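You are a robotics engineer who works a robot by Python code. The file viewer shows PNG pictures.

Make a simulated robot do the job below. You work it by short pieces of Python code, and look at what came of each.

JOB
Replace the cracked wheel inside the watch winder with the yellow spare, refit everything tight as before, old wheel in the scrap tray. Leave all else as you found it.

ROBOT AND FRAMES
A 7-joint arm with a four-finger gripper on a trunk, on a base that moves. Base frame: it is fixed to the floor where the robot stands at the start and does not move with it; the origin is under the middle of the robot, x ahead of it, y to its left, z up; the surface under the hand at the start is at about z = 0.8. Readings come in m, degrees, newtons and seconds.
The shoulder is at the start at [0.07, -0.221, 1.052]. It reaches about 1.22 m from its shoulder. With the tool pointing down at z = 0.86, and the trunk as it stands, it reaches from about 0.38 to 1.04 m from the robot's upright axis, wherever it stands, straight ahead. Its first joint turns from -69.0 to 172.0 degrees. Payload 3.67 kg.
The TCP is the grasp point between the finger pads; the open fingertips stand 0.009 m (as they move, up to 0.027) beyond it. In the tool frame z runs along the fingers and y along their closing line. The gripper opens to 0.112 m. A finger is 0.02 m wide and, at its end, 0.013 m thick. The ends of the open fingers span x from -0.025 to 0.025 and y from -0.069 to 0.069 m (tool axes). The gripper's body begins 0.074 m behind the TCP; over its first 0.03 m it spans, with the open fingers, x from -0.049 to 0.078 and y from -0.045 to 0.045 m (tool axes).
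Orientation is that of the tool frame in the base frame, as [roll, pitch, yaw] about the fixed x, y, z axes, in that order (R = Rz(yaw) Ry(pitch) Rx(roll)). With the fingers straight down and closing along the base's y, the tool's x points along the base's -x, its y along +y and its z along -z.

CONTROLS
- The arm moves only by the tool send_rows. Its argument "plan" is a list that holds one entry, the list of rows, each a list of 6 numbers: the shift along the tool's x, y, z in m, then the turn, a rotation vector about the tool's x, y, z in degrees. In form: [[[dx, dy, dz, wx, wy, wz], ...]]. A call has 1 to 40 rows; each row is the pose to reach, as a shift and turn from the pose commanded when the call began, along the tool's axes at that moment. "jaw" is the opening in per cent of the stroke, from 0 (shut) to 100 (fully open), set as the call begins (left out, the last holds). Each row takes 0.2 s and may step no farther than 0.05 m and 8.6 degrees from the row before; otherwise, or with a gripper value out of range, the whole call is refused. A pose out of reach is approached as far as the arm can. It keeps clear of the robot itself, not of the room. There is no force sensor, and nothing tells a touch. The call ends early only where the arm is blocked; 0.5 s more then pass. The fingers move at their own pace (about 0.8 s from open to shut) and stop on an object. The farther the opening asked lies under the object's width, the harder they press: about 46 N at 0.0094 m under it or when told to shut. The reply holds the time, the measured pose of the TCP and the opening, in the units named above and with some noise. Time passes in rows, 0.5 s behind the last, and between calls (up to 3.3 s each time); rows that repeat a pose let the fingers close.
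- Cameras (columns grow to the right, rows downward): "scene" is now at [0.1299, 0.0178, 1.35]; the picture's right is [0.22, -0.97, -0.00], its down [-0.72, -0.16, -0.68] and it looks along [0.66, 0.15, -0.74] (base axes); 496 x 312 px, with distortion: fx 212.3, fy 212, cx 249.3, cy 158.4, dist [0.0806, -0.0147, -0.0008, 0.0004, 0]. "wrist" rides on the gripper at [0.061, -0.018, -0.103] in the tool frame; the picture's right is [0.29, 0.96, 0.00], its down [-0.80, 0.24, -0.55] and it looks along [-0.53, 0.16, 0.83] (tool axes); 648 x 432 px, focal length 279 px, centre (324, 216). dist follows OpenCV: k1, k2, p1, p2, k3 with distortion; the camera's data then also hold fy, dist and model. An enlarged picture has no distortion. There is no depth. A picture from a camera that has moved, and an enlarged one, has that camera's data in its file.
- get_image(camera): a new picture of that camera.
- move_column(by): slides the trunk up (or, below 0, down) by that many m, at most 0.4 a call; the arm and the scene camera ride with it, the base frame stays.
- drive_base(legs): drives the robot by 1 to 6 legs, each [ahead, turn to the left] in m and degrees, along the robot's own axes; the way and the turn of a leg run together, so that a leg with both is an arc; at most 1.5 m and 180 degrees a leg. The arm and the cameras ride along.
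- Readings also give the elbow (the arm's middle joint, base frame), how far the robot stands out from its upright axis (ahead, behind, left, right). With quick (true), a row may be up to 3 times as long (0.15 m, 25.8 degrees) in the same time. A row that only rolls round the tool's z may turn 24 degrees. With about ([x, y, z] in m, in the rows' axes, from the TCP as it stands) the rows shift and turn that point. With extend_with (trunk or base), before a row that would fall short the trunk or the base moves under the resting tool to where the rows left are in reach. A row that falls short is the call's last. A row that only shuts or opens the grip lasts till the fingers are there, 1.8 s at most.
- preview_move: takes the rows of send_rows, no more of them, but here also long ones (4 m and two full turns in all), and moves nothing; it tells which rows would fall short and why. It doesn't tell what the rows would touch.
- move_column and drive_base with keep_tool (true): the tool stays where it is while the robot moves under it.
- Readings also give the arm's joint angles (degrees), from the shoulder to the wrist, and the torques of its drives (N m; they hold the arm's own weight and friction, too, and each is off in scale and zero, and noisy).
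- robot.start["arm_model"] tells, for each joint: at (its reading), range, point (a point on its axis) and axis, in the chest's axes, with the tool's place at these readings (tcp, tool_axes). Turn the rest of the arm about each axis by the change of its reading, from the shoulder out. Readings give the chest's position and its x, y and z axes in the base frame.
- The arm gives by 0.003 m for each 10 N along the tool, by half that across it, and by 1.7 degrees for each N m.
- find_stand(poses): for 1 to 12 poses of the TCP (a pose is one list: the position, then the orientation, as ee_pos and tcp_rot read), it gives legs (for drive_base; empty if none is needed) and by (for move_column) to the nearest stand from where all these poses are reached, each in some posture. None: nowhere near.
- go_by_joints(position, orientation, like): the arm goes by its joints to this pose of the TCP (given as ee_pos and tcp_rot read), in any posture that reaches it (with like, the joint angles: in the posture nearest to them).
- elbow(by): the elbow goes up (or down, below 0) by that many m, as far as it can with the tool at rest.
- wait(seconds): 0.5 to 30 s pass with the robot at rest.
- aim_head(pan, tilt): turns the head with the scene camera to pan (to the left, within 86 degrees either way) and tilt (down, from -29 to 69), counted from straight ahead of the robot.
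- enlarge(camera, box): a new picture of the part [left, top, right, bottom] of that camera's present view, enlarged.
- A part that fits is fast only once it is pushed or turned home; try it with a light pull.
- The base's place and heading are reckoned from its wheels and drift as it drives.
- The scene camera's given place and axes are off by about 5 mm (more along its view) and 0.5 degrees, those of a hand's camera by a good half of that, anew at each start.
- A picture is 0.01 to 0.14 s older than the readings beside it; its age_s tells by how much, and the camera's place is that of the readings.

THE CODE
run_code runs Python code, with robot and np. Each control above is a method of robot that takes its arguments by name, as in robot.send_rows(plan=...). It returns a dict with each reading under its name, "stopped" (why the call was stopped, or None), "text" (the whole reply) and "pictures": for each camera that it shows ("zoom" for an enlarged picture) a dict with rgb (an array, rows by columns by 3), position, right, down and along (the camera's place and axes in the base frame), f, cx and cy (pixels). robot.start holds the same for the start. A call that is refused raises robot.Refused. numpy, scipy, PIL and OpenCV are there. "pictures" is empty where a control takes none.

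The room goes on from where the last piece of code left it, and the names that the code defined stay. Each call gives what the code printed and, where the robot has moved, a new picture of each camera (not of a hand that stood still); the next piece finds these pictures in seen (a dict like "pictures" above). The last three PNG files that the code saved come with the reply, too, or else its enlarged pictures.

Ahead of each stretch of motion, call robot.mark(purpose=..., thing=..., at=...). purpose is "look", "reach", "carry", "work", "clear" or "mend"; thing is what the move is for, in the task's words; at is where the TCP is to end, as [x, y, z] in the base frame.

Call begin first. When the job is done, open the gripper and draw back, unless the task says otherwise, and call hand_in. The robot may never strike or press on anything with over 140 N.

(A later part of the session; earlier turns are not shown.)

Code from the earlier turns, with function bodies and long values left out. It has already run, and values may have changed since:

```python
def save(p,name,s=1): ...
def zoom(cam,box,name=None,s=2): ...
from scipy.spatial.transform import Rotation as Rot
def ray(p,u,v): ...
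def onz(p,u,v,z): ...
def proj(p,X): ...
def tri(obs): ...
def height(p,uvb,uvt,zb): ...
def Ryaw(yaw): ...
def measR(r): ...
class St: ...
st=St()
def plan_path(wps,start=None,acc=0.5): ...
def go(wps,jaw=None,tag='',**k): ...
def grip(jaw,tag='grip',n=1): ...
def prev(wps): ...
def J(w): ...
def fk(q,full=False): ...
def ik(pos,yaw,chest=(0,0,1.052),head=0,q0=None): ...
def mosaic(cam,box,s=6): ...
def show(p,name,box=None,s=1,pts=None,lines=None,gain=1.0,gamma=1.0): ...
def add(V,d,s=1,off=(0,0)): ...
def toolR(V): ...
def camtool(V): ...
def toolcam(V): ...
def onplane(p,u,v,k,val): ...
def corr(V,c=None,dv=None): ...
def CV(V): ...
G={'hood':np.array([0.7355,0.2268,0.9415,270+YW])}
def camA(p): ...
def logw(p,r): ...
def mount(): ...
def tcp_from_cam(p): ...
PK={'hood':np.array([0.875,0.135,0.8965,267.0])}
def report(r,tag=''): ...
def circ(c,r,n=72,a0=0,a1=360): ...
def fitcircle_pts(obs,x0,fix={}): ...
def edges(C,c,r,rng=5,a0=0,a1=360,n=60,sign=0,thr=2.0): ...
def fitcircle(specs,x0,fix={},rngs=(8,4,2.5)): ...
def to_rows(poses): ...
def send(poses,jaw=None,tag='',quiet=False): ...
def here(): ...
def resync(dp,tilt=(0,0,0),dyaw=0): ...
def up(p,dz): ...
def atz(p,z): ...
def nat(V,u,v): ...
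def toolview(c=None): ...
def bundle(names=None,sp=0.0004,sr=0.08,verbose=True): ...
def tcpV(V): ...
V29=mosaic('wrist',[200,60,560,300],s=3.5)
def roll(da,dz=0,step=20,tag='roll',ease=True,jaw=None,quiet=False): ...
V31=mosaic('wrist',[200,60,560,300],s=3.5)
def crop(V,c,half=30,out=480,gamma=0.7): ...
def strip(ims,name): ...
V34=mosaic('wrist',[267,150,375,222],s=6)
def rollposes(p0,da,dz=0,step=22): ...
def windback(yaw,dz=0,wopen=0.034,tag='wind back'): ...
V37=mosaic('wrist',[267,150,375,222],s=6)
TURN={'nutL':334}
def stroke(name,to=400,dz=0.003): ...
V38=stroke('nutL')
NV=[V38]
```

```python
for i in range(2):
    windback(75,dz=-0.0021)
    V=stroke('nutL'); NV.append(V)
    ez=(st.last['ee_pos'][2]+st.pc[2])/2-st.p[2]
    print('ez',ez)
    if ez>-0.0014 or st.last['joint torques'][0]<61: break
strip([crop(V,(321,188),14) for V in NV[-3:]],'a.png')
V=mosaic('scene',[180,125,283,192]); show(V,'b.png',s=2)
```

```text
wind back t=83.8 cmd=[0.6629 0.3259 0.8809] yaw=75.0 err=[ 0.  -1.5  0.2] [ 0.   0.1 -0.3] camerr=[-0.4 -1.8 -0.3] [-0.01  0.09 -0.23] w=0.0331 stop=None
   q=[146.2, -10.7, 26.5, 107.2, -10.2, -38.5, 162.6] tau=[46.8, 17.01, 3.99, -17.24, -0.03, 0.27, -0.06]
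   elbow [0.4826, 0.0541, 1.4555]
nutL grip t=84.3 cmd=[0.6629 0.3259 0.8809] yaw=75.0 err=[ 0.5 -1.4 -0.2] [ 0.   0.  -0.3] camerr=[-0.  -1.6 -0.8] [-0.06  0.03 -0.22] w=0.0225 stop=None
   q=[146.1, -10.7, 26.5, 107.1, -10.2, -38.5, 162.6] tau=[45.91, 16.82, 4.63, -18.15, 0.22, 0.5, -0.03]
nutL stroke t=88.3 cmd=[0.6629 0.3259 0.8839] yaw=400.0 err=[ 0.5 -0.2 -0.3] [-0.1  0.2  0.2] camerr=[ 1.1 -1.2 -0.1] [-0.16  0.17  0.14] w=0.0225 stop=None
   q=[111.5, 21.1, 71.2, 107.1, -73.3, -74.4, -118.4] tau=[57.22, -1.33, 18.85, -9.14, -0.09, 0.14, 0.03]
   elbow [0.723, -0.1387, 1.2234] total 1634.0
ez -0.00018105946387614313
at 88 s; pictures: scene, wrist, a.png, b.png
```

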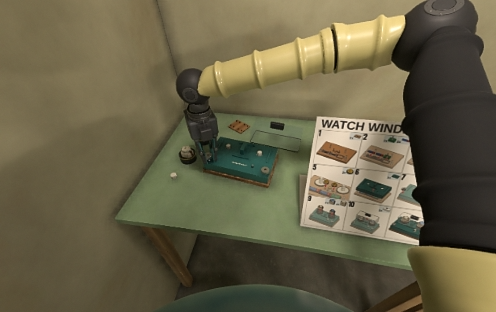

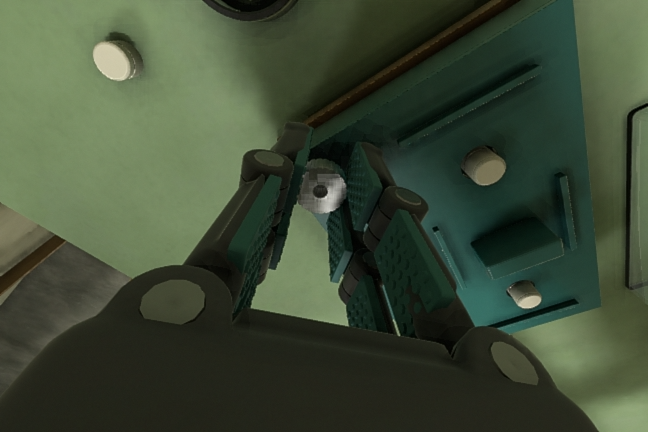

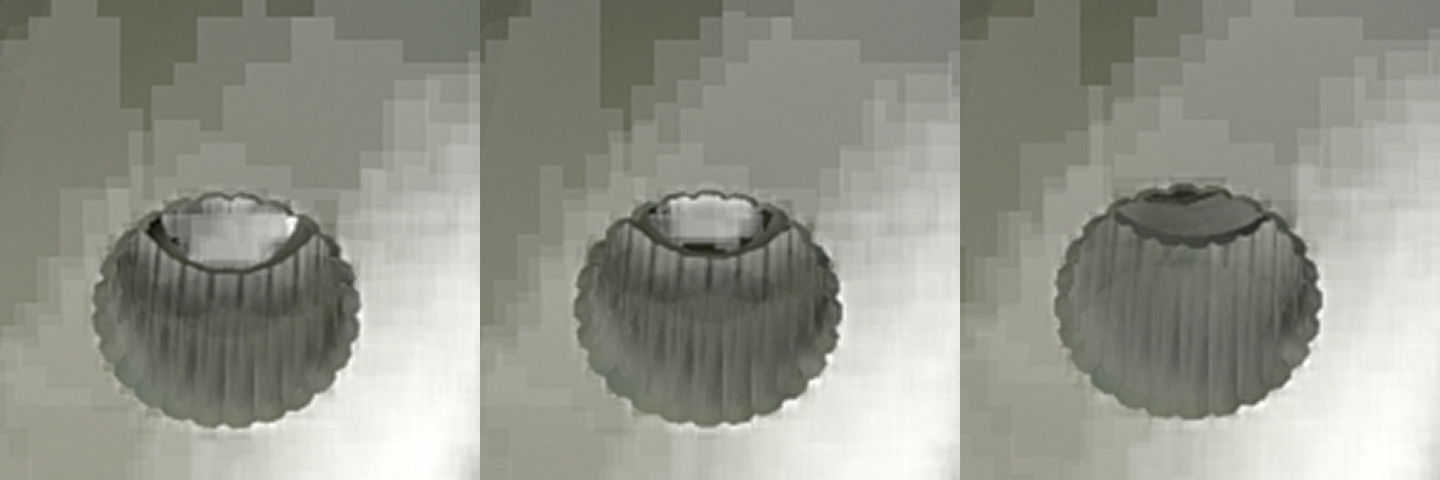

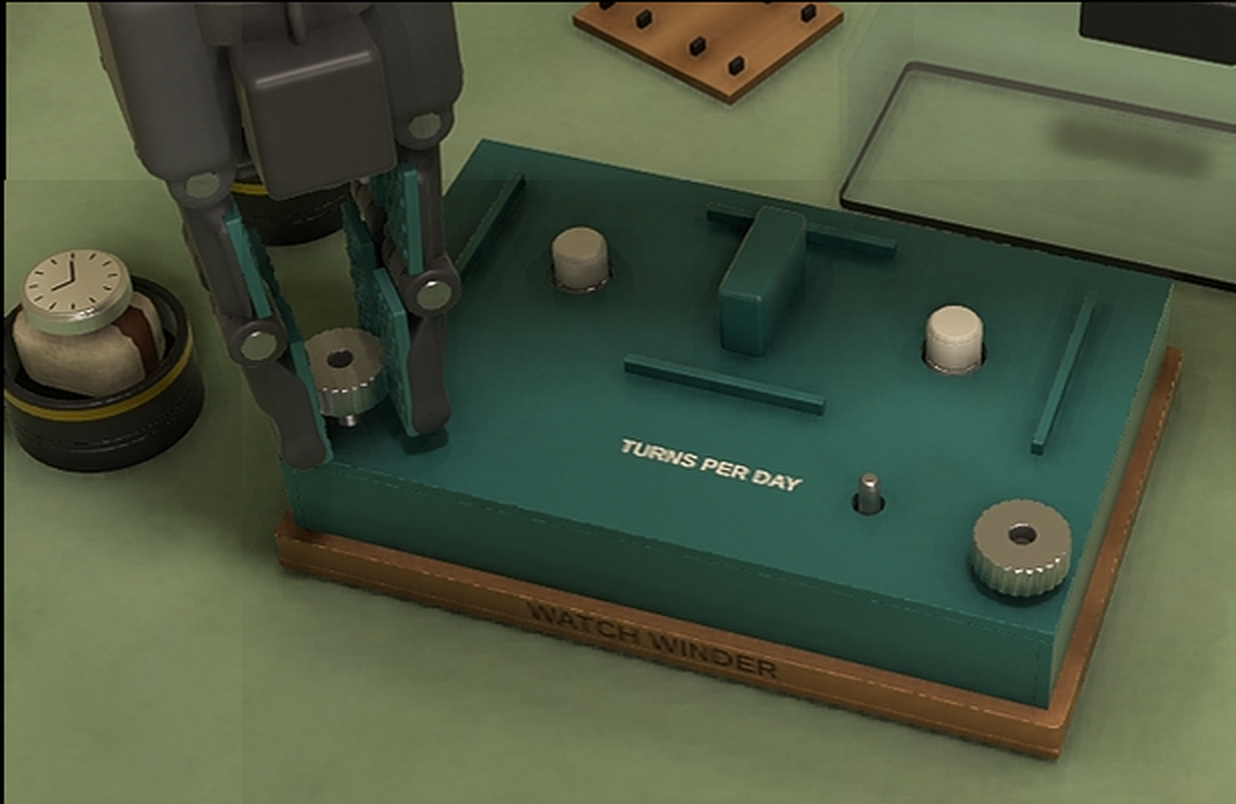

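```python
FREE={'nutL':(here().copy(),NV[-1])}
Vf=mosaic('wrist',[200,60,620,340],s=3); FREE['nutL_view']=Vf
PK['nutL']=np.array([0.545,0.382,0.8335,267.0]); k=PK['nutL']; h=here()
robot.mark(purpose='carry',thing='left nut',at=list(k[:3]))
go([(*up(h,0.012),0.03,0),(h[0],h[1],0.905,390,0.08,0.008),(k[0],k[1],0.895,280,0.15,0.02),(*up(k,0.008),0.1,0),(*k,0.03)],tag='nutL near table')
V41=mosaic('wrist',[267,130,375,222],s=6); show(V41,'a.png')
V42=mosaic('scene',[130,130,290,215],s=4.5); show(V42,'b.png',s=2)
```

```text
nutL near table t=93.2 cmd=[0.545  0.382  0.8335] yaw=267.0 err=[ 0.4  0.8 -0.1] [-0.2  0.1 -0.1] camerr=[ 0.4 -0.6 -0.3] [-0.14  0.01 -0.07] w=0.0225 stop=None
   q=[124.5, 3.1, 56.5, 110.8, -61.8, -53.1, 22.0] tau=[51.26, 8.61, 14.94, -12.14, -0.07, 0.29, -0.1]
at 93 s; pictures: scene, wrist, a.png, b.png
```

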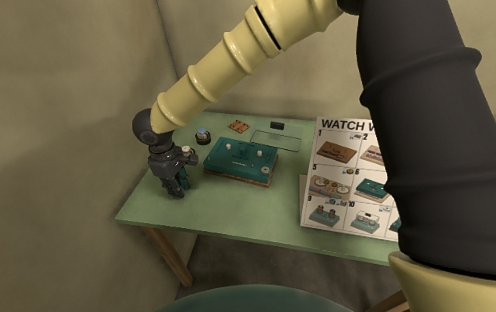

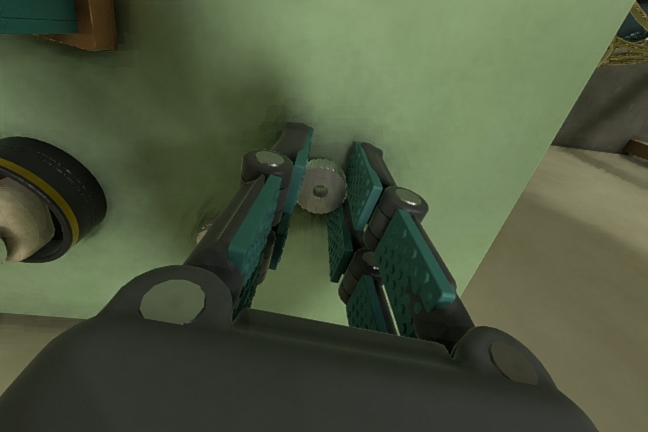

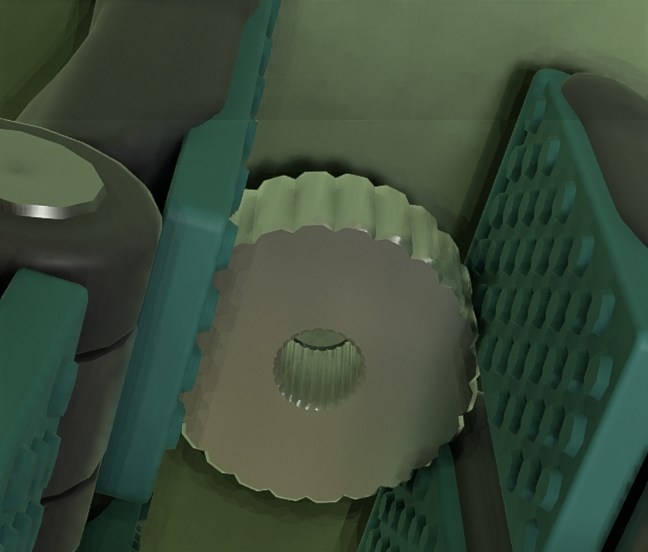

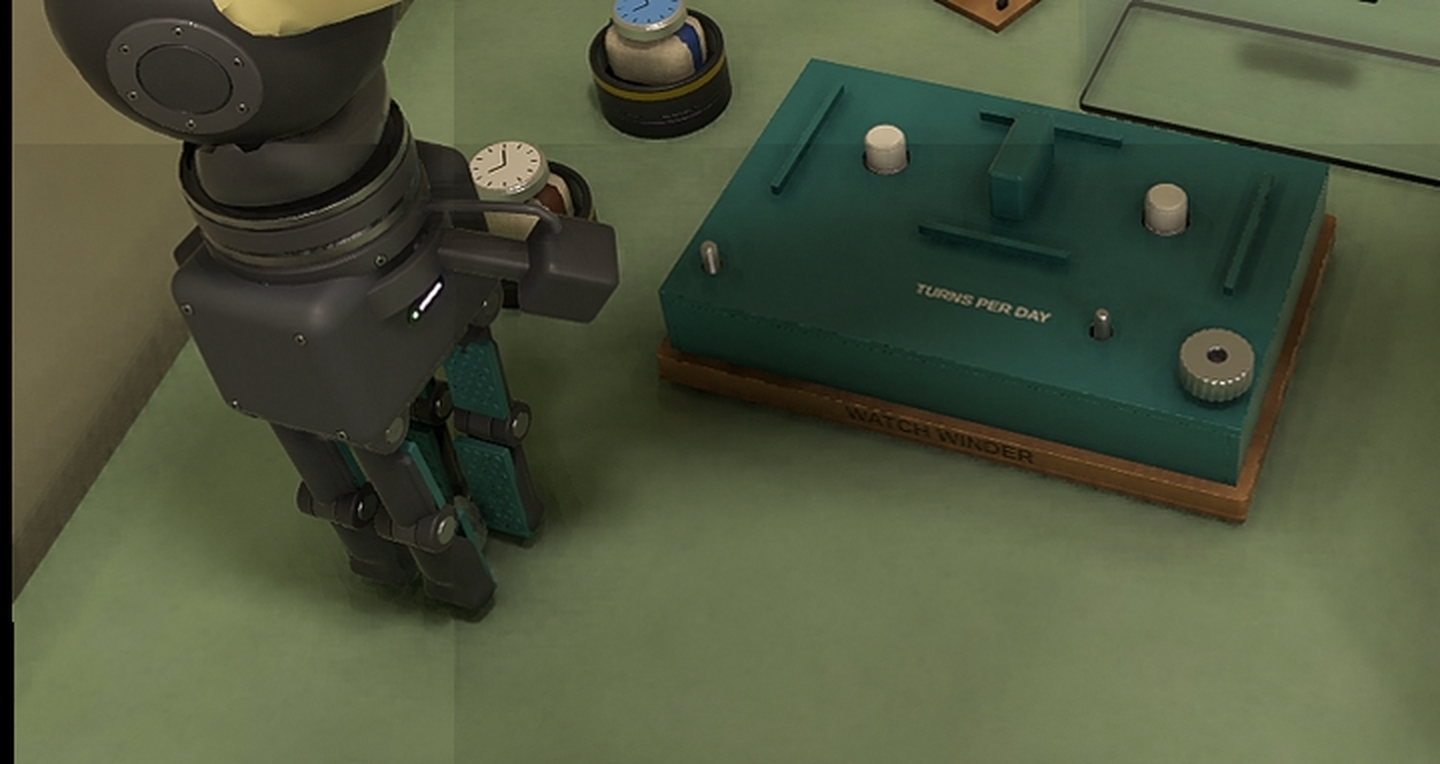

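```python
PK['nutL'][2]=0.8303
go([(*PK['nutL'],0.02)],tag='nutL set')
robot.mark(purpose='clear',thing='left nut',at=list(atz(k,0.86)[:3]))
V43=mosaic('wrist',[267,150,375,222],s=6)
grip(J(0.036),'nutL release')
V44=mosaic('wrist',[267,150,375,222],s=6)
strip([crop(V,(321,185),32) for V in (V41,V43,V44)],'a.png')
CH=np.array([0.088,0.0175,1.0515]); HD=21.45; RC=Rot.from_euler('z',HD,degrees=True)
def jac(q):
    p0,R0=fk(q); Jm=np.zeros((6,7))
    for i in range(7):
        d=np.array(q,float); d[i]+=0.01; p,R=fk(d); Jm[:3,i]=(p-p0)/np.radians(0.01); Jm[3:,i]=Rot.from_matrix(R@R0.T).as_rotvec()/np.radians(0.01)
    return Jm
def simpath(q,poses,ch=CH,W=np.ones(7)):
    q=np.array(q,float); out=[]
    for ps in poses:
        pl=RC.inv().apply(ps[:3]-ch); Rl=(RC.inv()*Ryaw(ps[3])).as_matrix()
        for it in range(3):
            p,R=fk(q); e=np.r_[pl-p,Rot.from_matrix(Rl@R.T).as_rotvec()]; Jm=jac(q)*W
            q=q+np.degrees(W*(np.linalg.pinv(Jm)@e))
        out.append(q.copy())
    return np.array(out)
def elbowpos(q,ch=CH): pts=fk(q,True)[2]; return RC.apply(pts[3])+ch,RC.apply(pts[5])+ch
q=simpath([146.1,-10.7,26.5,107.1,-10.2,-38.5,162.6],[np.array([0.6629,0.3259,0.881,y]) for y in range(75,401,5)])
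print(q[-1].round(1),elbowpos(q[-1]))
```

```text
nutL set t=94.0 cmd=[0.545  0.382  0.8303] yaw=267.0 err=[1.1 0.  0.6] [-0.2  0.1 -0. ] camerr=[ 1.4 -1.1  0.7] [-0.19  0.02  0.01] w=0.0225 stop=None
   q=[124.4, 3.0, 56.3, 110.8, -62.0, -52.9, 22.0] tau=[51.18, 8.2, 14.52, -12.14, -0.06, 0.26, -0.03]
nutL release t=94.6 cmd=[0.545  0.382  0.8303] yaw=267.0 err=[1.3 0.5 0.4] [-0.2  0.1 -0. ] camerr=[ 1.1  0.4 -1.3] [-0.1   0.13 -0.06] w=0.0353 stop=None
   q=[124.3, 2.9, 56.3, 110.6, -61.9, -52.9, 22.0] tau=[51.83, 8.87, 14.62, -11.88, -0.05, 0.21, 0.05]
[ 110.9   21.3   71.7  107.3  -73.9  -74.8 -117.8] (array([ 0.727 , -0.1368,  1.2188]), array([0.663 , 0.3259, 1.1025]))
at 95 s; pictures: scene, wrist, a.png
```

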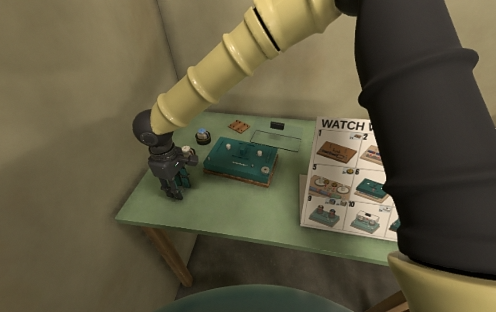

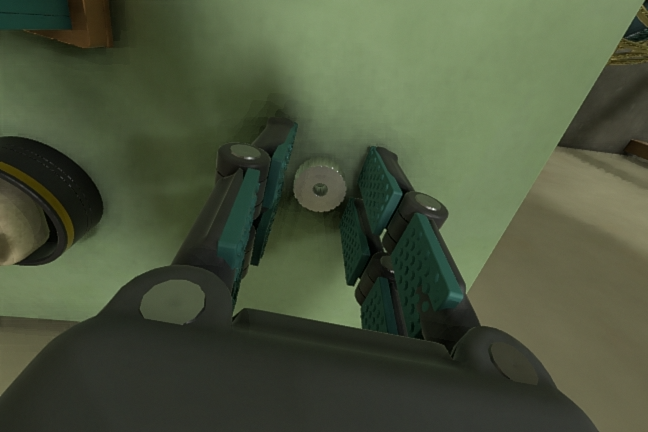

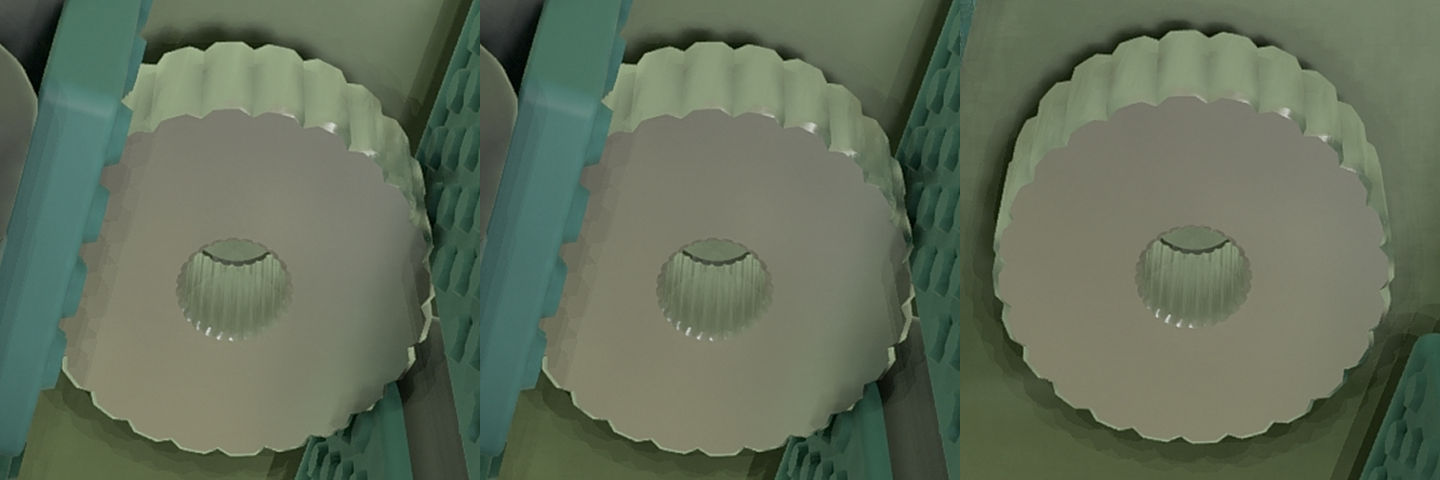

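```python
BLs,TLs,TRs,BRs=map(np.array,[(0.530,0.001,0.8),(0.694,0.017,1.055),(0.742,-0.40,1.06),(0.58,-0.42,0.8)])
a,b=np.meshgrid(np.linspace(0,1,60),np.linspace(0,1,40)); a=a.ravel()[:,None]; b=b.ravel()[:,None]
SHEET=(BLs*(1-a)+BRs*a)*(1-b)+(TLs*(1-a)+TRs*a)*b
def segd(A,B,P=SHEET):
    t=np.clip((P-A)@(B-A)/((B-A)@(B-A)),0,1); return np.linalg.norm(P-A-t[:,None]*(B-A),axis=1).min()
def clear(q,ch=CH):
    p,R,pts=fk(q,True); w=lambda x:RC.apply(x)+ch
    sh,el,fa,wr=w(pts[1]),w(pts[3]),w(pts[4]),w(pts[5]); cam=w(p+R@np.array([0.072,-0.022,-0.118]))
    return np.array([segd(sh,el)-0.07,segd(el,fa)-0.065,segd(fa,wr)-0.055,segd(wr,w(p+R@np.array([0,0,-0.075])))-0.06,segd(cam,cam+[0,0,1e-4])-0.026,el[2]])
C=CV(V42); nR=onz(C,1217/2,355/2,0.8614); print(nR)
G['nutR']=np.array([0.6553,0.1305,0.8772,62.0]); g=G['nutR']; k=PK['nutL']
w=[(*atz(k,0.855),0.1,0.0),(k[0]+0.01,k[1]-0.02,0.915,240,0.15,0.02),(g[0],g[1],0.915,90,0.15,0.012),(g[0],g[1],0.897,75,0.08)]
P=plan_path(w); print(len(P))
for dz in (0,0.1,0.2):
    ch=CH+[0,0,dz]
    q=simpath(st.last['joint angles'],[here()]*2,ch)[-1]
    q=simpath(q,P,ch)[-1]; print('dz',dz,q.round(1),clear(q,ch))
    ys=np.arange(60,401,10); Q=simpath(q,[np.array([*g[:3],y]) for y in ys],ch)
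    for y,qq in list(zip(ys,Q))[::3]+[(ys[-1],Q[-1])]: print(y,qq.round(0),clear(qq,ch).round(3))
```

```text
[0.6558 0.1294 0.8614]
27
dz 0 [156.2  -1.3  14.7 126.3  -9.3 -30.7 148.5] [0.3297 0.3144 0.0807 0.0568 0.1659 1.513 ]
60 [155.  -5.  13. 127.  -3. -28. 158.] [0.33  0.304 0.073 0.057 0.164 1.505]
90 [154.   1.  16. 127. -16. -29. 140.] [0.33  0.293 0.073 0.057 0.165 1.502]
120 [152.   6.  20. 127. -29. -31. 121.] [0.33  0.28  0.073 0.057 0.15  1.492]
150 [149.  12.  24. 127. -40. -35. 102.] [0.315 0.262 0.071 0.057 0.124 1.474]
180 [146.  18.  29. 127. -50. -40.  80.] [0.293 0.239 0.068 0.057 0.089 1.449]
210 [143.  24.  34. 127. -57. -46.  56.] [0.269 0.214 0.063 0.057 0.051 1.419]
240 [139.  28.  38. 127. -62. -51.  30.] [0.245 0.189 0.057 0.057 0.021 1.388]
270 [136.  32.  43. 127. -66. -55.   2.] [0.221 0.167 0.052 0.057 0.022 1.36 ]
300 [133.  34.  47. 127. -68. -59. -26.] [0.2   0.148 0.047 0.057 0.053 1.335]
330 [130.  36.  50. 127. -71. -62. -54.] [0.18  0.131 0.042 0.057 0.09  1.312]
360 [127.  38.  54. 127. -72. -65. -83.] [0.162 0.117 0.038 0.057 0.124 1.292]
390 [ 125.   39.   56.  127.  -74.  -67. -112.] [0.146 0.104 0.034 0.057 0.15  1.274]
400 [ 124.   40.   57.  127.  -74.  -68. -122.] [0.141 0.1   0.033 0.057 0.156 1.269]
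dz 0.1 [145.7  -3.9  13.2 126.8 -12.9 -19.4 151.8] [0.3716 0.3247 0.0807 0.0568 0.1659 1.5595]
60 [144.  -6.  12. 127.  -6. -17. 160.] [0.367 0.311 0.073 0.057 0.164 1.547]
90 [143.  -3.  14. 127. -20. -18. 144.] [0.361 0.304 0.073 0.057 0.165 1.545]
120 [142.   1.  16. 127. -34. -20. 126.] [0.353 0.296 0.073 0.057 0.15  1.539]
150 [140.   6.  20. 127. -47. -24. 108.] [0.343 0.285 0.073 0.057 0.124 1.529]
180 [138.  12.  23. 127. -58. -29.  86.] [0.328 0.269 0.072 0.057 0.089 1.51 ]
210 [135.  17.  28. 127. -65. -34.  62.] [0.31  0.25  0.069 0.057 0.051 1.486]
240 [133.  22.  32. 127. -71. -40.  36.] [0.292 0.231 0.066 0.057 0.021 1.461]
270 [130.  25.  35. 127. -74. -44.   8.] [0.276 0.214 0.062 0.057 0.022 1.438]
300 [128.  28.  38. 127. -76. -47. -21.] [0.261 0.2   0.059 0.057 0.053 1.419]
330 [126.  30.  41. 127. -78. -50. -50.] [0.248 0.187 0.056 0.057 0.09  1.402]
360 [124.  32.  43. 127. -79. -52. -79.] [0.237 0.177 0.053 0.057 0.124 1.387]
390 [ 123.   33.   45.  127.  -81.  -54. -109.] [0.227 0.167 0.051 0.057 0.15  1.374]
400 [ 122.   33.   45.  127.  -81.  -55. -119.] [0.223 0.165 0.05  0.057 0.156 1.37 ]
dz 0.2 [134.3  -7.   10.9 124.6 -18.   -9.8 156.8] [0.3977 0.3332 0.0807 0.0568 0.1659 1.5857]
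60 [132.  -9.  10. 124. -11.  -8. 165.] [0.39  0.318 0.073 0.057 0.164 1.569]
90 [132.  -7.  11. 124. -26.  -8. 149.] [0.388 0.314 0.073 0.057 0.165 1.569]
120 [131.  -4.  12. 124. -40. -10. 133.] [0.384 0.309 0.073 0.057 0.15  1.567]
150 [131.  -1.  14. 124. -54. -13. 115.] [0.378 0.303 0.073 0.057 0.124 1.563]
180 [129.   4.  18. 124. -67. -17.  96.] [0.369 0.292 0.073 0.057 0.089 1.553]
210 [127.   9.  21. 124. -75. -23.  72.] [0.356 0.279 0.073 0.057 0.051 1.537]
240 [125.  13.  24. 124. -79. -28.  44.] [0.344 0.267 0.072 0.057 0.021 1.52 ]
270 [124.  16.  27. 124. -82. -31.  15.] [0.334 0.257 0.07  0.057 0.022 1.507]
300 [123.  18.  29. 124. -84. -34. -14.] [0.326 0.25  0.069 0.057 0.053 1.496]
330 [122.  20.  30. 124. -85. -36. -44.] [0.32  0.243 0.068 0.057 0.09  1.487]
360 [121.  21.  31. 124. -86. -37. -74.] [0.315 0.238 0.067 0.057 0.124 1.479]
390 [ 120.   22.   32.  124.  -86.  -38. -103.] [0.31  0.233 0.066 0.057 0.15  1.473]
400 [ 120.   22.   33.  124.  -87.  -39. -113.] [0.309 0.232 0.066 0.057 0.156 1.471]
at 95 s; pictures: none, as the robot has not moved
```

```python
robot.mark(purpose='reach',thing='right nut',at=list(g[:3]))
w=[(*atz(k,0.855),0.1,0.0),(k[0]+0.01,k[1]-0.02,0.915,240,0.15,0.02),(g[0],g[1],0.915,85,0.15,0.012),(g[0],g[1],0.897,70,0.08)]
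go(w,tag='over nutR')
V45=mosaic('wrist',[200,60,620,340],s=3); show(V45,'a.png',pts=[proj(CV(V45),[0.6555,0.130,0.8614])])
```

```text
over nutR t=100.5 cmd=[0.6553 0.1305 0.897 ] yaw=70.0 err=[0.6 1.4 1.9] [ 0.3 -0.1 -0.2] camerr=[-0.5 -1.5  0.8] [ 0.26 -0.22 -0.16] w=0.0353 stop=None
   q=[156.7, -2.7, 13.9, 126.3, -5.9, -30.4, 150.5] tau=[38.08, 5.45, 2.87, -14.83, -0.11, 0.29, -0.05]
at 101 s; pictures: scene, wrist, a.png
```

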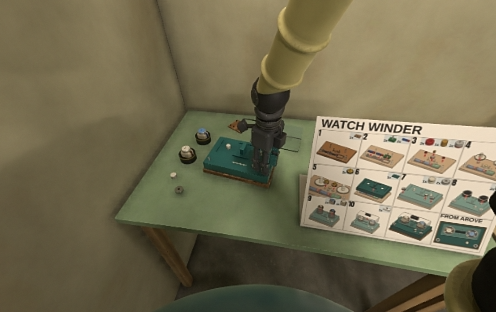

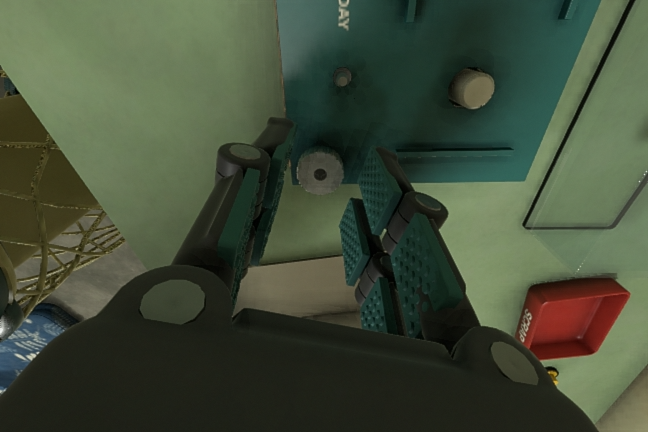

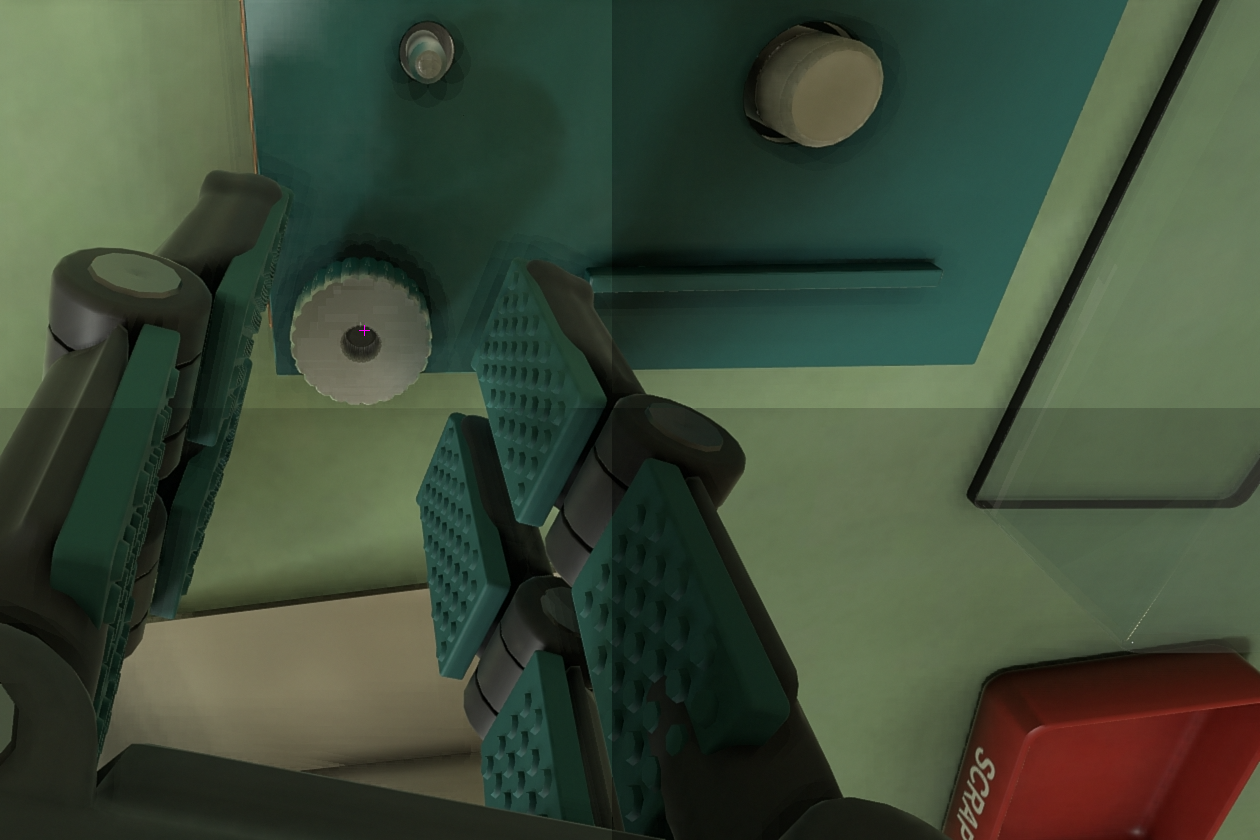

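```python
def natv(V,u,v): s=V['f']/278.6; return ((u-V['cx'])/s,(v-V['cy'])/s)
def intool(V,u,v,zt): return onplane(toolview(),*natv(V,u,v),2,zt)
def nutfit(V,z0=0.016,c0=(0,0)):
    """nut top circle in tool frame from its hole centre; returns centre"""
    pass
print('gripped',intool(V29,423,456,0.016)*1000,intool(V31,423,458,0.016)*1000,intool(V41,320,370,0.016)*1000)
X=intool(V45,361,342,0.0368); print('now',X*1000,'base',Ryaw(st.yaw).apply(X)*1000)
TV=toolview(); s=V45['f']/278.6; TVs=dict(TV,f=V45['f'],cx=V45['cx'],cy=V45['cy'],rgb=V45['rgb'])
print(fitcircle_pts([(TVs,[(290,340),(432,338),(362,405),(362,274),(310,386),(411,386),(312,293),(412,293)])],[*X,0.0128],fix={3:0.0128}))
C=CV(V45); print(onz(C,361,342,0.8614),onz(C,277,375,0.8462),onz(C,974,363,0.8465),tcpV(V45)[0])
```

```text
gripped [-0.2652  0.4775 16.    ] [-0.5645  0.5666 16.    ] [-1.0644  0.451  16.    ]
now [-1.5353  0.2594 36.8   ] base [ -0.2813  -1.5315 -36.8   ]
(array([-0.0007,  0.0001,  0.0348,  0.0128]), 0.6151350667457323)
[0.6547 0.1279 0.8614] [0.6363 0.1144 0.8462] [0.7787 0.1094 0.8465] [0.6548 0.129  0.8978]
at 101 s; pictures: none, as the robot has not moved
```

```python
G['nutR']=np.array([0.6547,0.1296,0.8768,55.0]); g=G['nutR']
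go([(*g,0.05)],tag='nutR down')
grip(0,'nutR grip')
V46=mosaic('wrist',[200,60,560,300],s=3.5); V47=mosaic('wrist',[267,150,375,222],s=6)
robot.mark(purpose='work',thing='right nut',at=list(g[:3]))
P=[g+[0,0,0,a] for a in (6,14,24,38,56,76,96,116,136,156,168)]
P=[p+[0,0,(p[3]-55)/360*0.001,0] for p in P]
send(P,tag='break loose')
V48=mosaic('scene',[215,60,345,200],s=4); show(V48,'a.png',s=2)
V49=mosaic('wrist',[267,150,375,222],s=6)
strip([crop(V,(321,185),32) for V in (V47,V49)],'b.png')
```

```text
nutR down t=101.6 cmd=[0.6547 0.1296 0.8768] yaw=55.0 err=[ 0.2  0.8 -0.2] [ 0.2 -0.1 -0.1] camerr=[-0.2 -0.9  0.5] [ 0.11 -0.07 -0.07] w=0.0353 stop=None
   q=[155.4, -7.1, 11.3, 126.7, 3.7, -27.7, 156.5] tau=[38.47, 7.18, 1.52, -14.27, 0.02, 0.33, 0.06]
nutR grip t=102.1 cmd=[0.6547 0.1296 0.8768] yaw=55.0 err=[ 0.5  0.5 -0.4] [ 0.2 -0.  -0.2] camerr=[ 0.2 -1.1  0.2] [ 0.1  -0.11 -0.21] w=0.0226 stop=None
   q=[155.4, -7.2, 11.3, 126.7, 3.7, -27.6, 156.6] tau=[37.42, 6.49, 1.62, -14.33, 0.06, 0.27, -0.07]
break loose t=104.7 cmd=[0.6547 0.1296 0.8773] yaw=223.0 err=[1.  1.1 0.2] [-0.1 -0.2  0.3] camerr=[ 0.4 -0.4 -0.2] [-0.1  -0.17  0.26] w=0.0226 stop=None
   q=[142.7, 23.7, 33.7, 126.6, -57.4, -45.9, 42.9] tau=[42.6, -9.77, 11.71, -10.52, 0.22, -0.18, 0.29]
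at 105 s; pictures: scene, wrist, a.png, b.png
```

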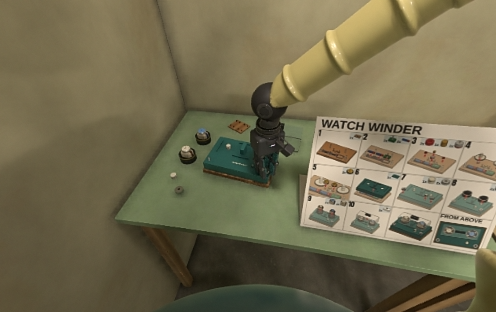

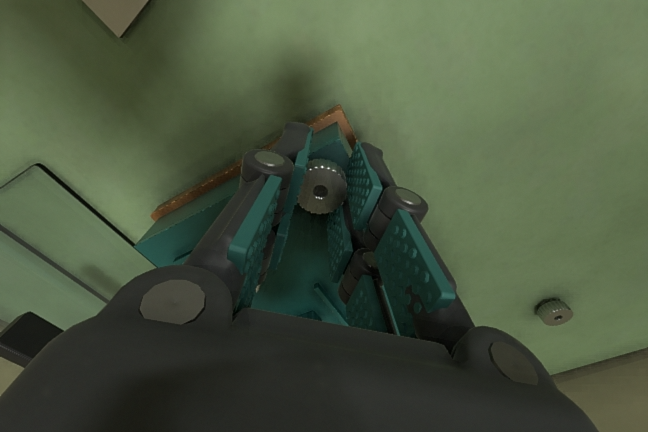

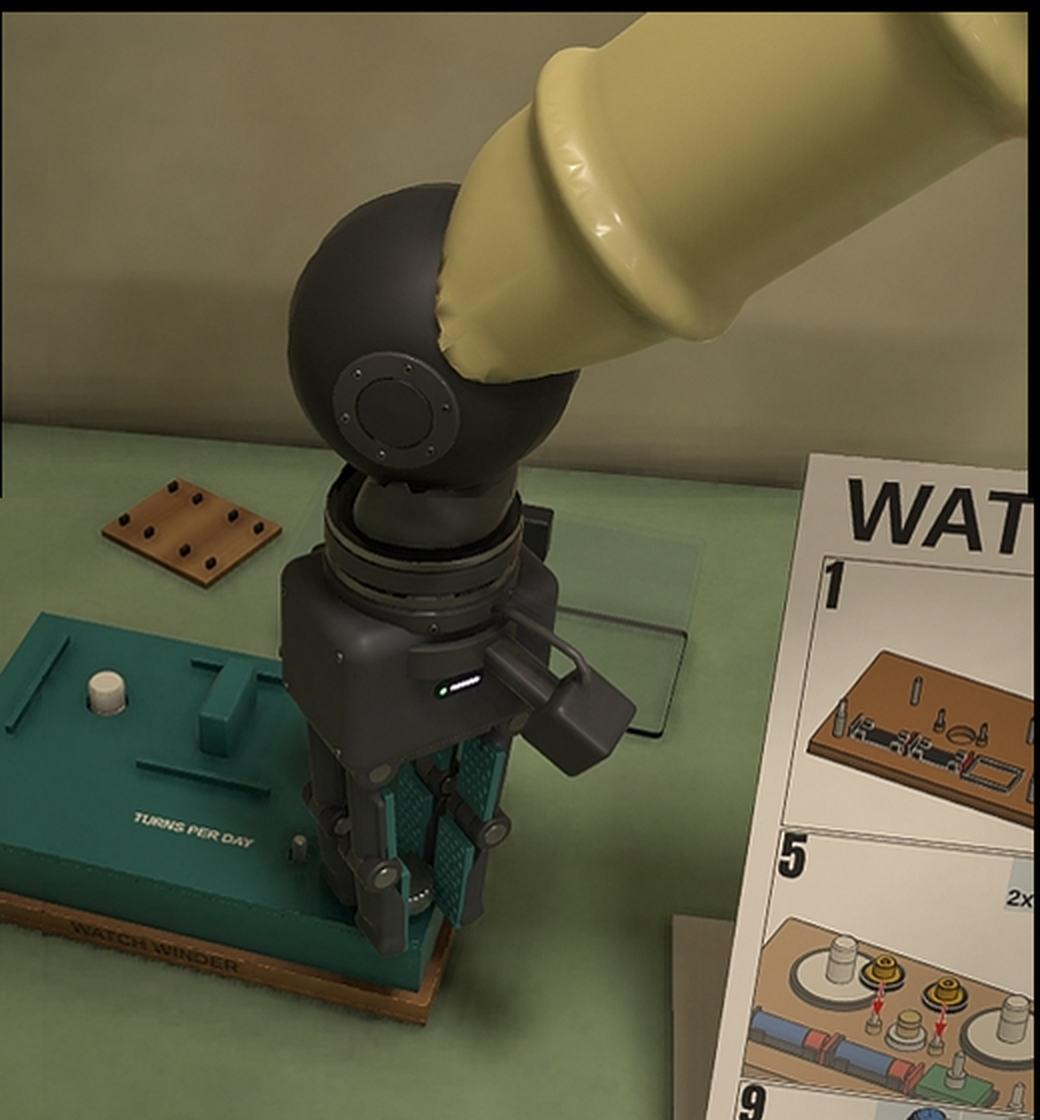

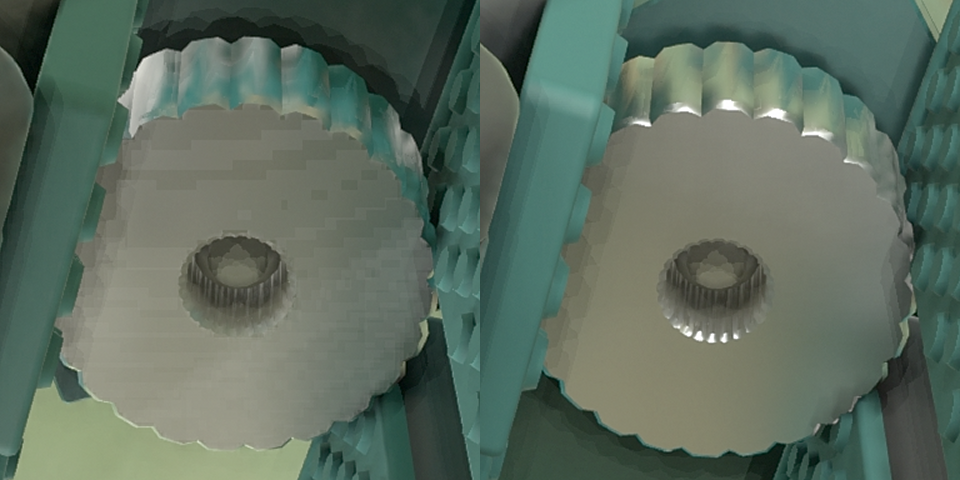

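```python
send(rollposes(here(),425-st.yaw,0.0005,step=20),tag='nutR stroke'); TURN['nutR']=370; print(st.last['elbow'])
NR=[mosaic('wrist',[267,150,375,222],s=6)]
V=mosaic('scene',[215,60,400,200],s=3); show(V,'b.png',s=2)
for dz in (0.001,0.001,0.0032):
    windback(55,wopen=0.033)
    NR.append(stroke('nutR',to=425,dz=dz))
strip([crop(V,(321,188),14,out=360) for V in NR],'a.png')
```

```text
nutR stroke t=107.5 cmd=[0.6547 0.1296 0.8778] yaw=425.0 err=[ 0.9 -0.2  0.9] [ 0.1 -0.   0.1] camerr=[ 0.3 -0.8 -1.3] [ 0.   -0.12  0.1 ] w=0.0218 stop=None
   q=[123.3, 40.1, 58.3, 126.7, -74.3, -68.8, -147.1] tau=[44.43, -13.99, 16.27, -7.22, 0.34, 0.62, 0.05]
[0.6803, -0.3222, 1.2632]
wind back t=111.9 cmd=[0.6547 0.1296 0.8778] yaw=55.0 err=[-0.1  0.6 -0.1] [ 0.  -0.1 -0.4] camerr=[-0.7  0.4 -0.1] [ 0.07 -0.17 -0.47] w=0.0324 stop=None
   q=[155.7, -7.6, 11.1, 126.7, 4.7, -27.9, 155.9] tau=[37.14, 8.17, 1.2, -14.48, -0.05, 0.18, 0.0]
   elbow [0.4325, -0.0048, 1.5049]
nutR grip t=112.5 cmd=[0.6547 0.1296 0.8778] yaw=55.0 err=[0.4 0.1 0.4] [ 0.1 -0.2 -0.1] camerr=[ 0.6 -1.3  0.7] [ 0.12 -0.09 -0.13] w=0.0221 stop=None
   q=[155.7, -7.5, 11.1, 126.6, 4.6, -28.0, 155.7] tau=[36.21, 7.0, 1.85, -15.06, 0.07, 0.27, -0.04]
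nutR stroke t=116.9 cmd=[0.6547 0.1296 0.8788] yaw=425.0 err=[0.1 0.  0.3] [ 0.3 -0.   0.2] camerr=[ 0.5 -0.1  0.4] [ 0.35 -0.09  0.19] w=0.0215 stop=None
   q=[123.6, 40.1, 57.7, 126.7, -74.3, -68.1, -147.3] tau=[43.32, -13.89, 14.96, -9.13, -0.16, -0.31, 0.05]
   elbow [0.6825, -0.3201, 1.2686] total 740.0
wind back t=121.4 cmd=[0.6547 0.1296 0.8788] yaw=55.0 err=[-0.1  0.3 -0.2] [-0.   0.3 -0.3] camerr=[ 0.3 -1.   0.1] [-0.04  0.01 -0.16] w=0.0333 stop=None
   q=[155.6, -7.0, 11.3, 126.6, 3.4, -28.3, 156.9] tau=[37.55, 6.48, 1.51, -14.54, -0.02, 0.14, 0.0]
   elbow [0.4385, -0.0078, 1.5045]
nutR grip t=121.9 cmd=[0.6547 0.1296 0.8788] yaw=55.0 err=[0.4 0.1 0. ] [-0.   0.3 -0.2] camerr=[ 0.4 -0.7 -0.1] [-0.09 -0.01 -0.13] w=0.022 stop=None
   q=[155.6, -7.1, 11.4, 126.6, 3.5, -28.3, 156.9] tau=[37.44, 7.86, 1.67, -12.86, 0.05, -0.14, 0.02]
nutR stroke t=126.3 cmd=[0.6547 0.1296 0.8798] yaw=425.0 err=[ 0.9  0.5 -0.8] [ 0.  0. -0.] camerr=[-0.4 -1.4 -1.2] [-0.04 -0.1  -0.01] w=0.022 stop=None
   q=[122.9, 40.3, 58.8, 126.6, -74.4, -69.2, -146.9] tau=[46.49, -14.37, 17.09, -10.61, -0.45, 0.85, -0.02]
   elbow [0.6813, -0.3239, 1.2626] total 1110.0
wind back t=131.0 cmd=[0.6547 0.1296 0.8798] yaw=55.0 err=[ 1.2  0.1 -1.2] [ 0.1  0.2 -0.2] camerr=[ 0.2 -0.6  0.4] [ 0.2   0.02 -0.31] w=0.033 stop=None
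   q=[155.6, -7.0, 11.3, 126.7, 3.6, -28.1, 156.8] tau=[38.58, 6.77, 1.37, -14.25, -0.08, 0.31, -0.05]
   elbow [0.4343, -0.0104, 1.5078]
nutR grip t=131.5 cmd=[0.6547 0.1296 0.8798] yaw=55.0 err=[ 0.9  0.7 -0.4] [-0.   0.1 -0.2] camerr=[-0.4  0.1 -0.1] [ 0.04 -0.04 -0.24] w=0.0226 stop=None
   q=[155.7, -7.1, 11.3, 126.6, 3.6, -28.2, 156.8] tau=[38.7, 6.66, 1.5, -15.53, 0.0, 0.42, 0.01]
nutR stroke t=136.0 cmd=[0.6547 0.1296 0.883 ] yaw=425.0 err=[0.  0.2 0.6] [-0.1 -0.4  0.1] camerr=[-0.7 -0.9  0.8] [-0.1  -0.2   0.06] w=0.0226 stop=None
   q=[123.2, 40.3, 58.8, 126.7, -74.4, -69.4, -146.9] tau=[46.14, -14.61, 17.3, -9.01, 0.1, 1.05, 0.0]
   elbow [0.6809, -0.3238, 1.2653] total 1480.0
at 136 s; pictures: scene, wrist, b.png, a.png
```

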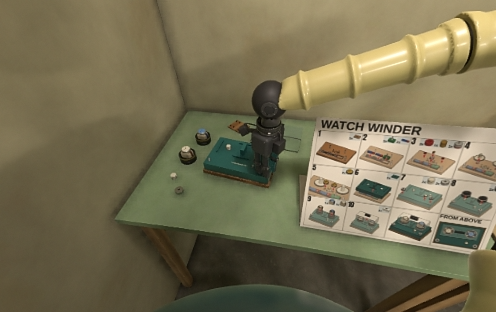

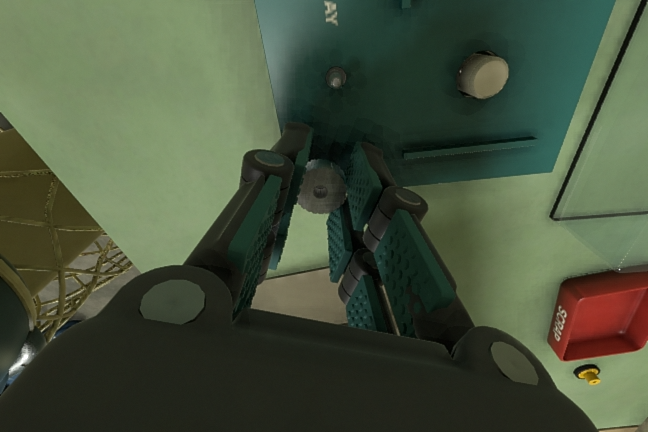

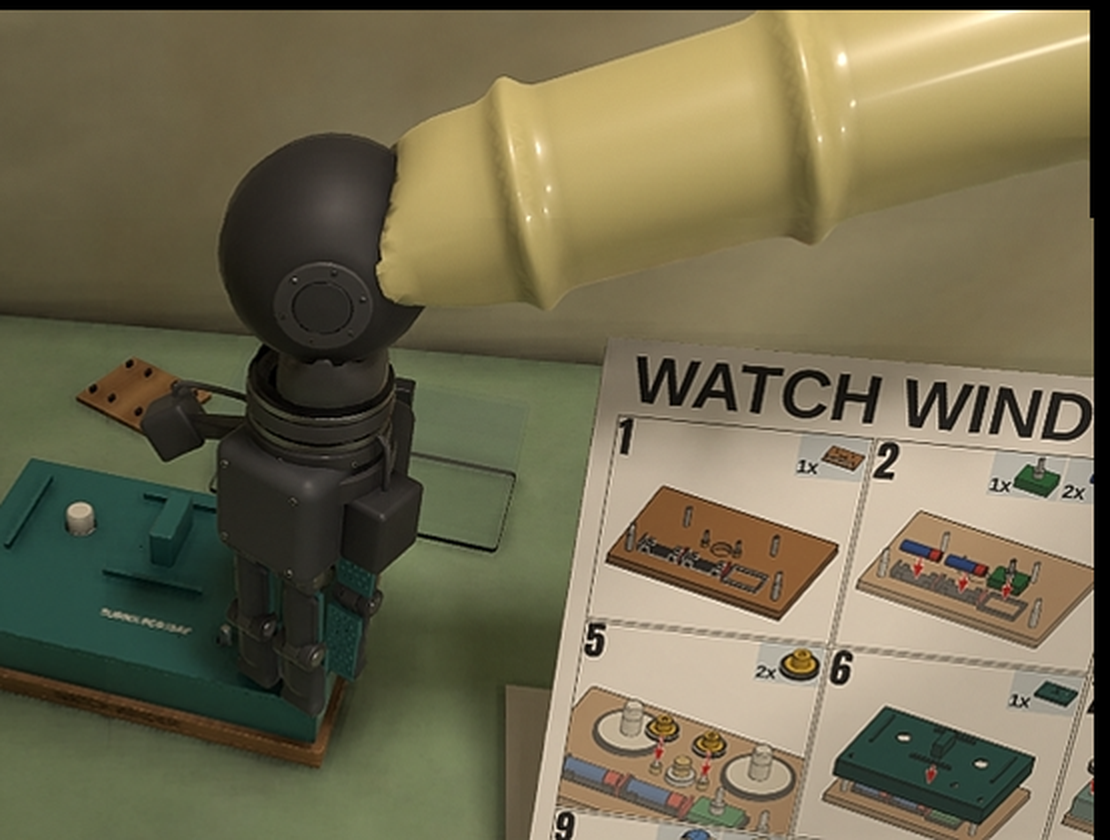

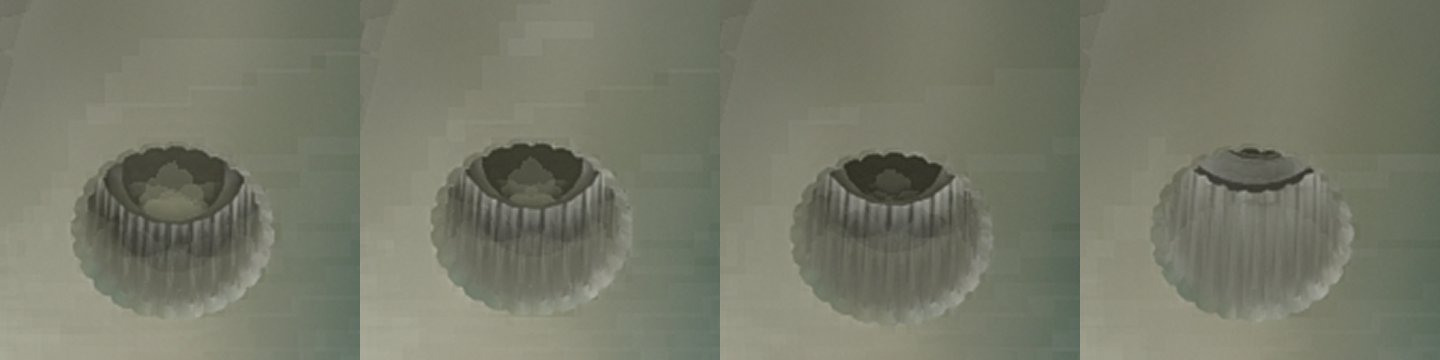

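```python
FREE['nutR']=(here().copy(),NR[-1]); FREE['nutR_view']=mosaic('wrist',[230,0,620,260],s=3)
PK['nutR']=np.array([0.478,0.382,0.8290,267.0]); k=PK['nutR']; h=here()
robot.mark(purpose='carry',thing='right nut',at=list(k[:3]))
go([(*up(h,0.012),0.03,0),(h[0],h[1],0.91,415,0.08,0.008),(k[0],k[1],0.89,282,0.15,0.02),(*up(k,0.008),0.1,0),(*k,0.02)],tag='nutR set')
V50=mosaic('wrist',[267,150,375,222],s=6)
V51=mosaic('scene',[185,125,290,195]); show(V51,'b.png',s=2)
robot.mark(purpose='clear',thing='right nut',at=list(atz(k,0.86)[:3]))
grip(J(0.036),'nutR release')
V52=mosaic('wrist',[267,150,375,222],s=6)
strip([crop(V,(321,185),32) for V in (NR[-1],V50,V52)],'a.png')
```

```text
nutR set t=141.5 cmd=[0.478 0.382 0.829] yaw=267.0 err=[1.  0.2 0.5] [-0.1  0.2 -0. ] camerr=[2.  0.4 1.3] [0.02 0.11 0.1 ] w=0.0226 stop=None
   q=[137.6, -8.8, 49.3, 115.1, -44.7, -38.4, 16.5] tau=[43.23, 18.26, 9.74, -13.56, -0.07, 0.1, -0.04]
nutR release t=142.0 cmd=[0.478 0.382 0.829] yaw=267.0 err=[-0.2 -0.5 -1.5] [-0.1  0.2 -0. ] camerr=[ 0.5 -0.   0.1] [-0.13  0.19  0.  ] w=0.0354 stop=None
   q=[137.6, -8.9, 49.3, 115.1, -44.7, -38.3, 16.5] tau=[42.78, 19.47, 9.68, -13.46, -0.06, 0.15, -0.03]
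at 142 s; pictures: scene, wrist, b.png, a.png
```

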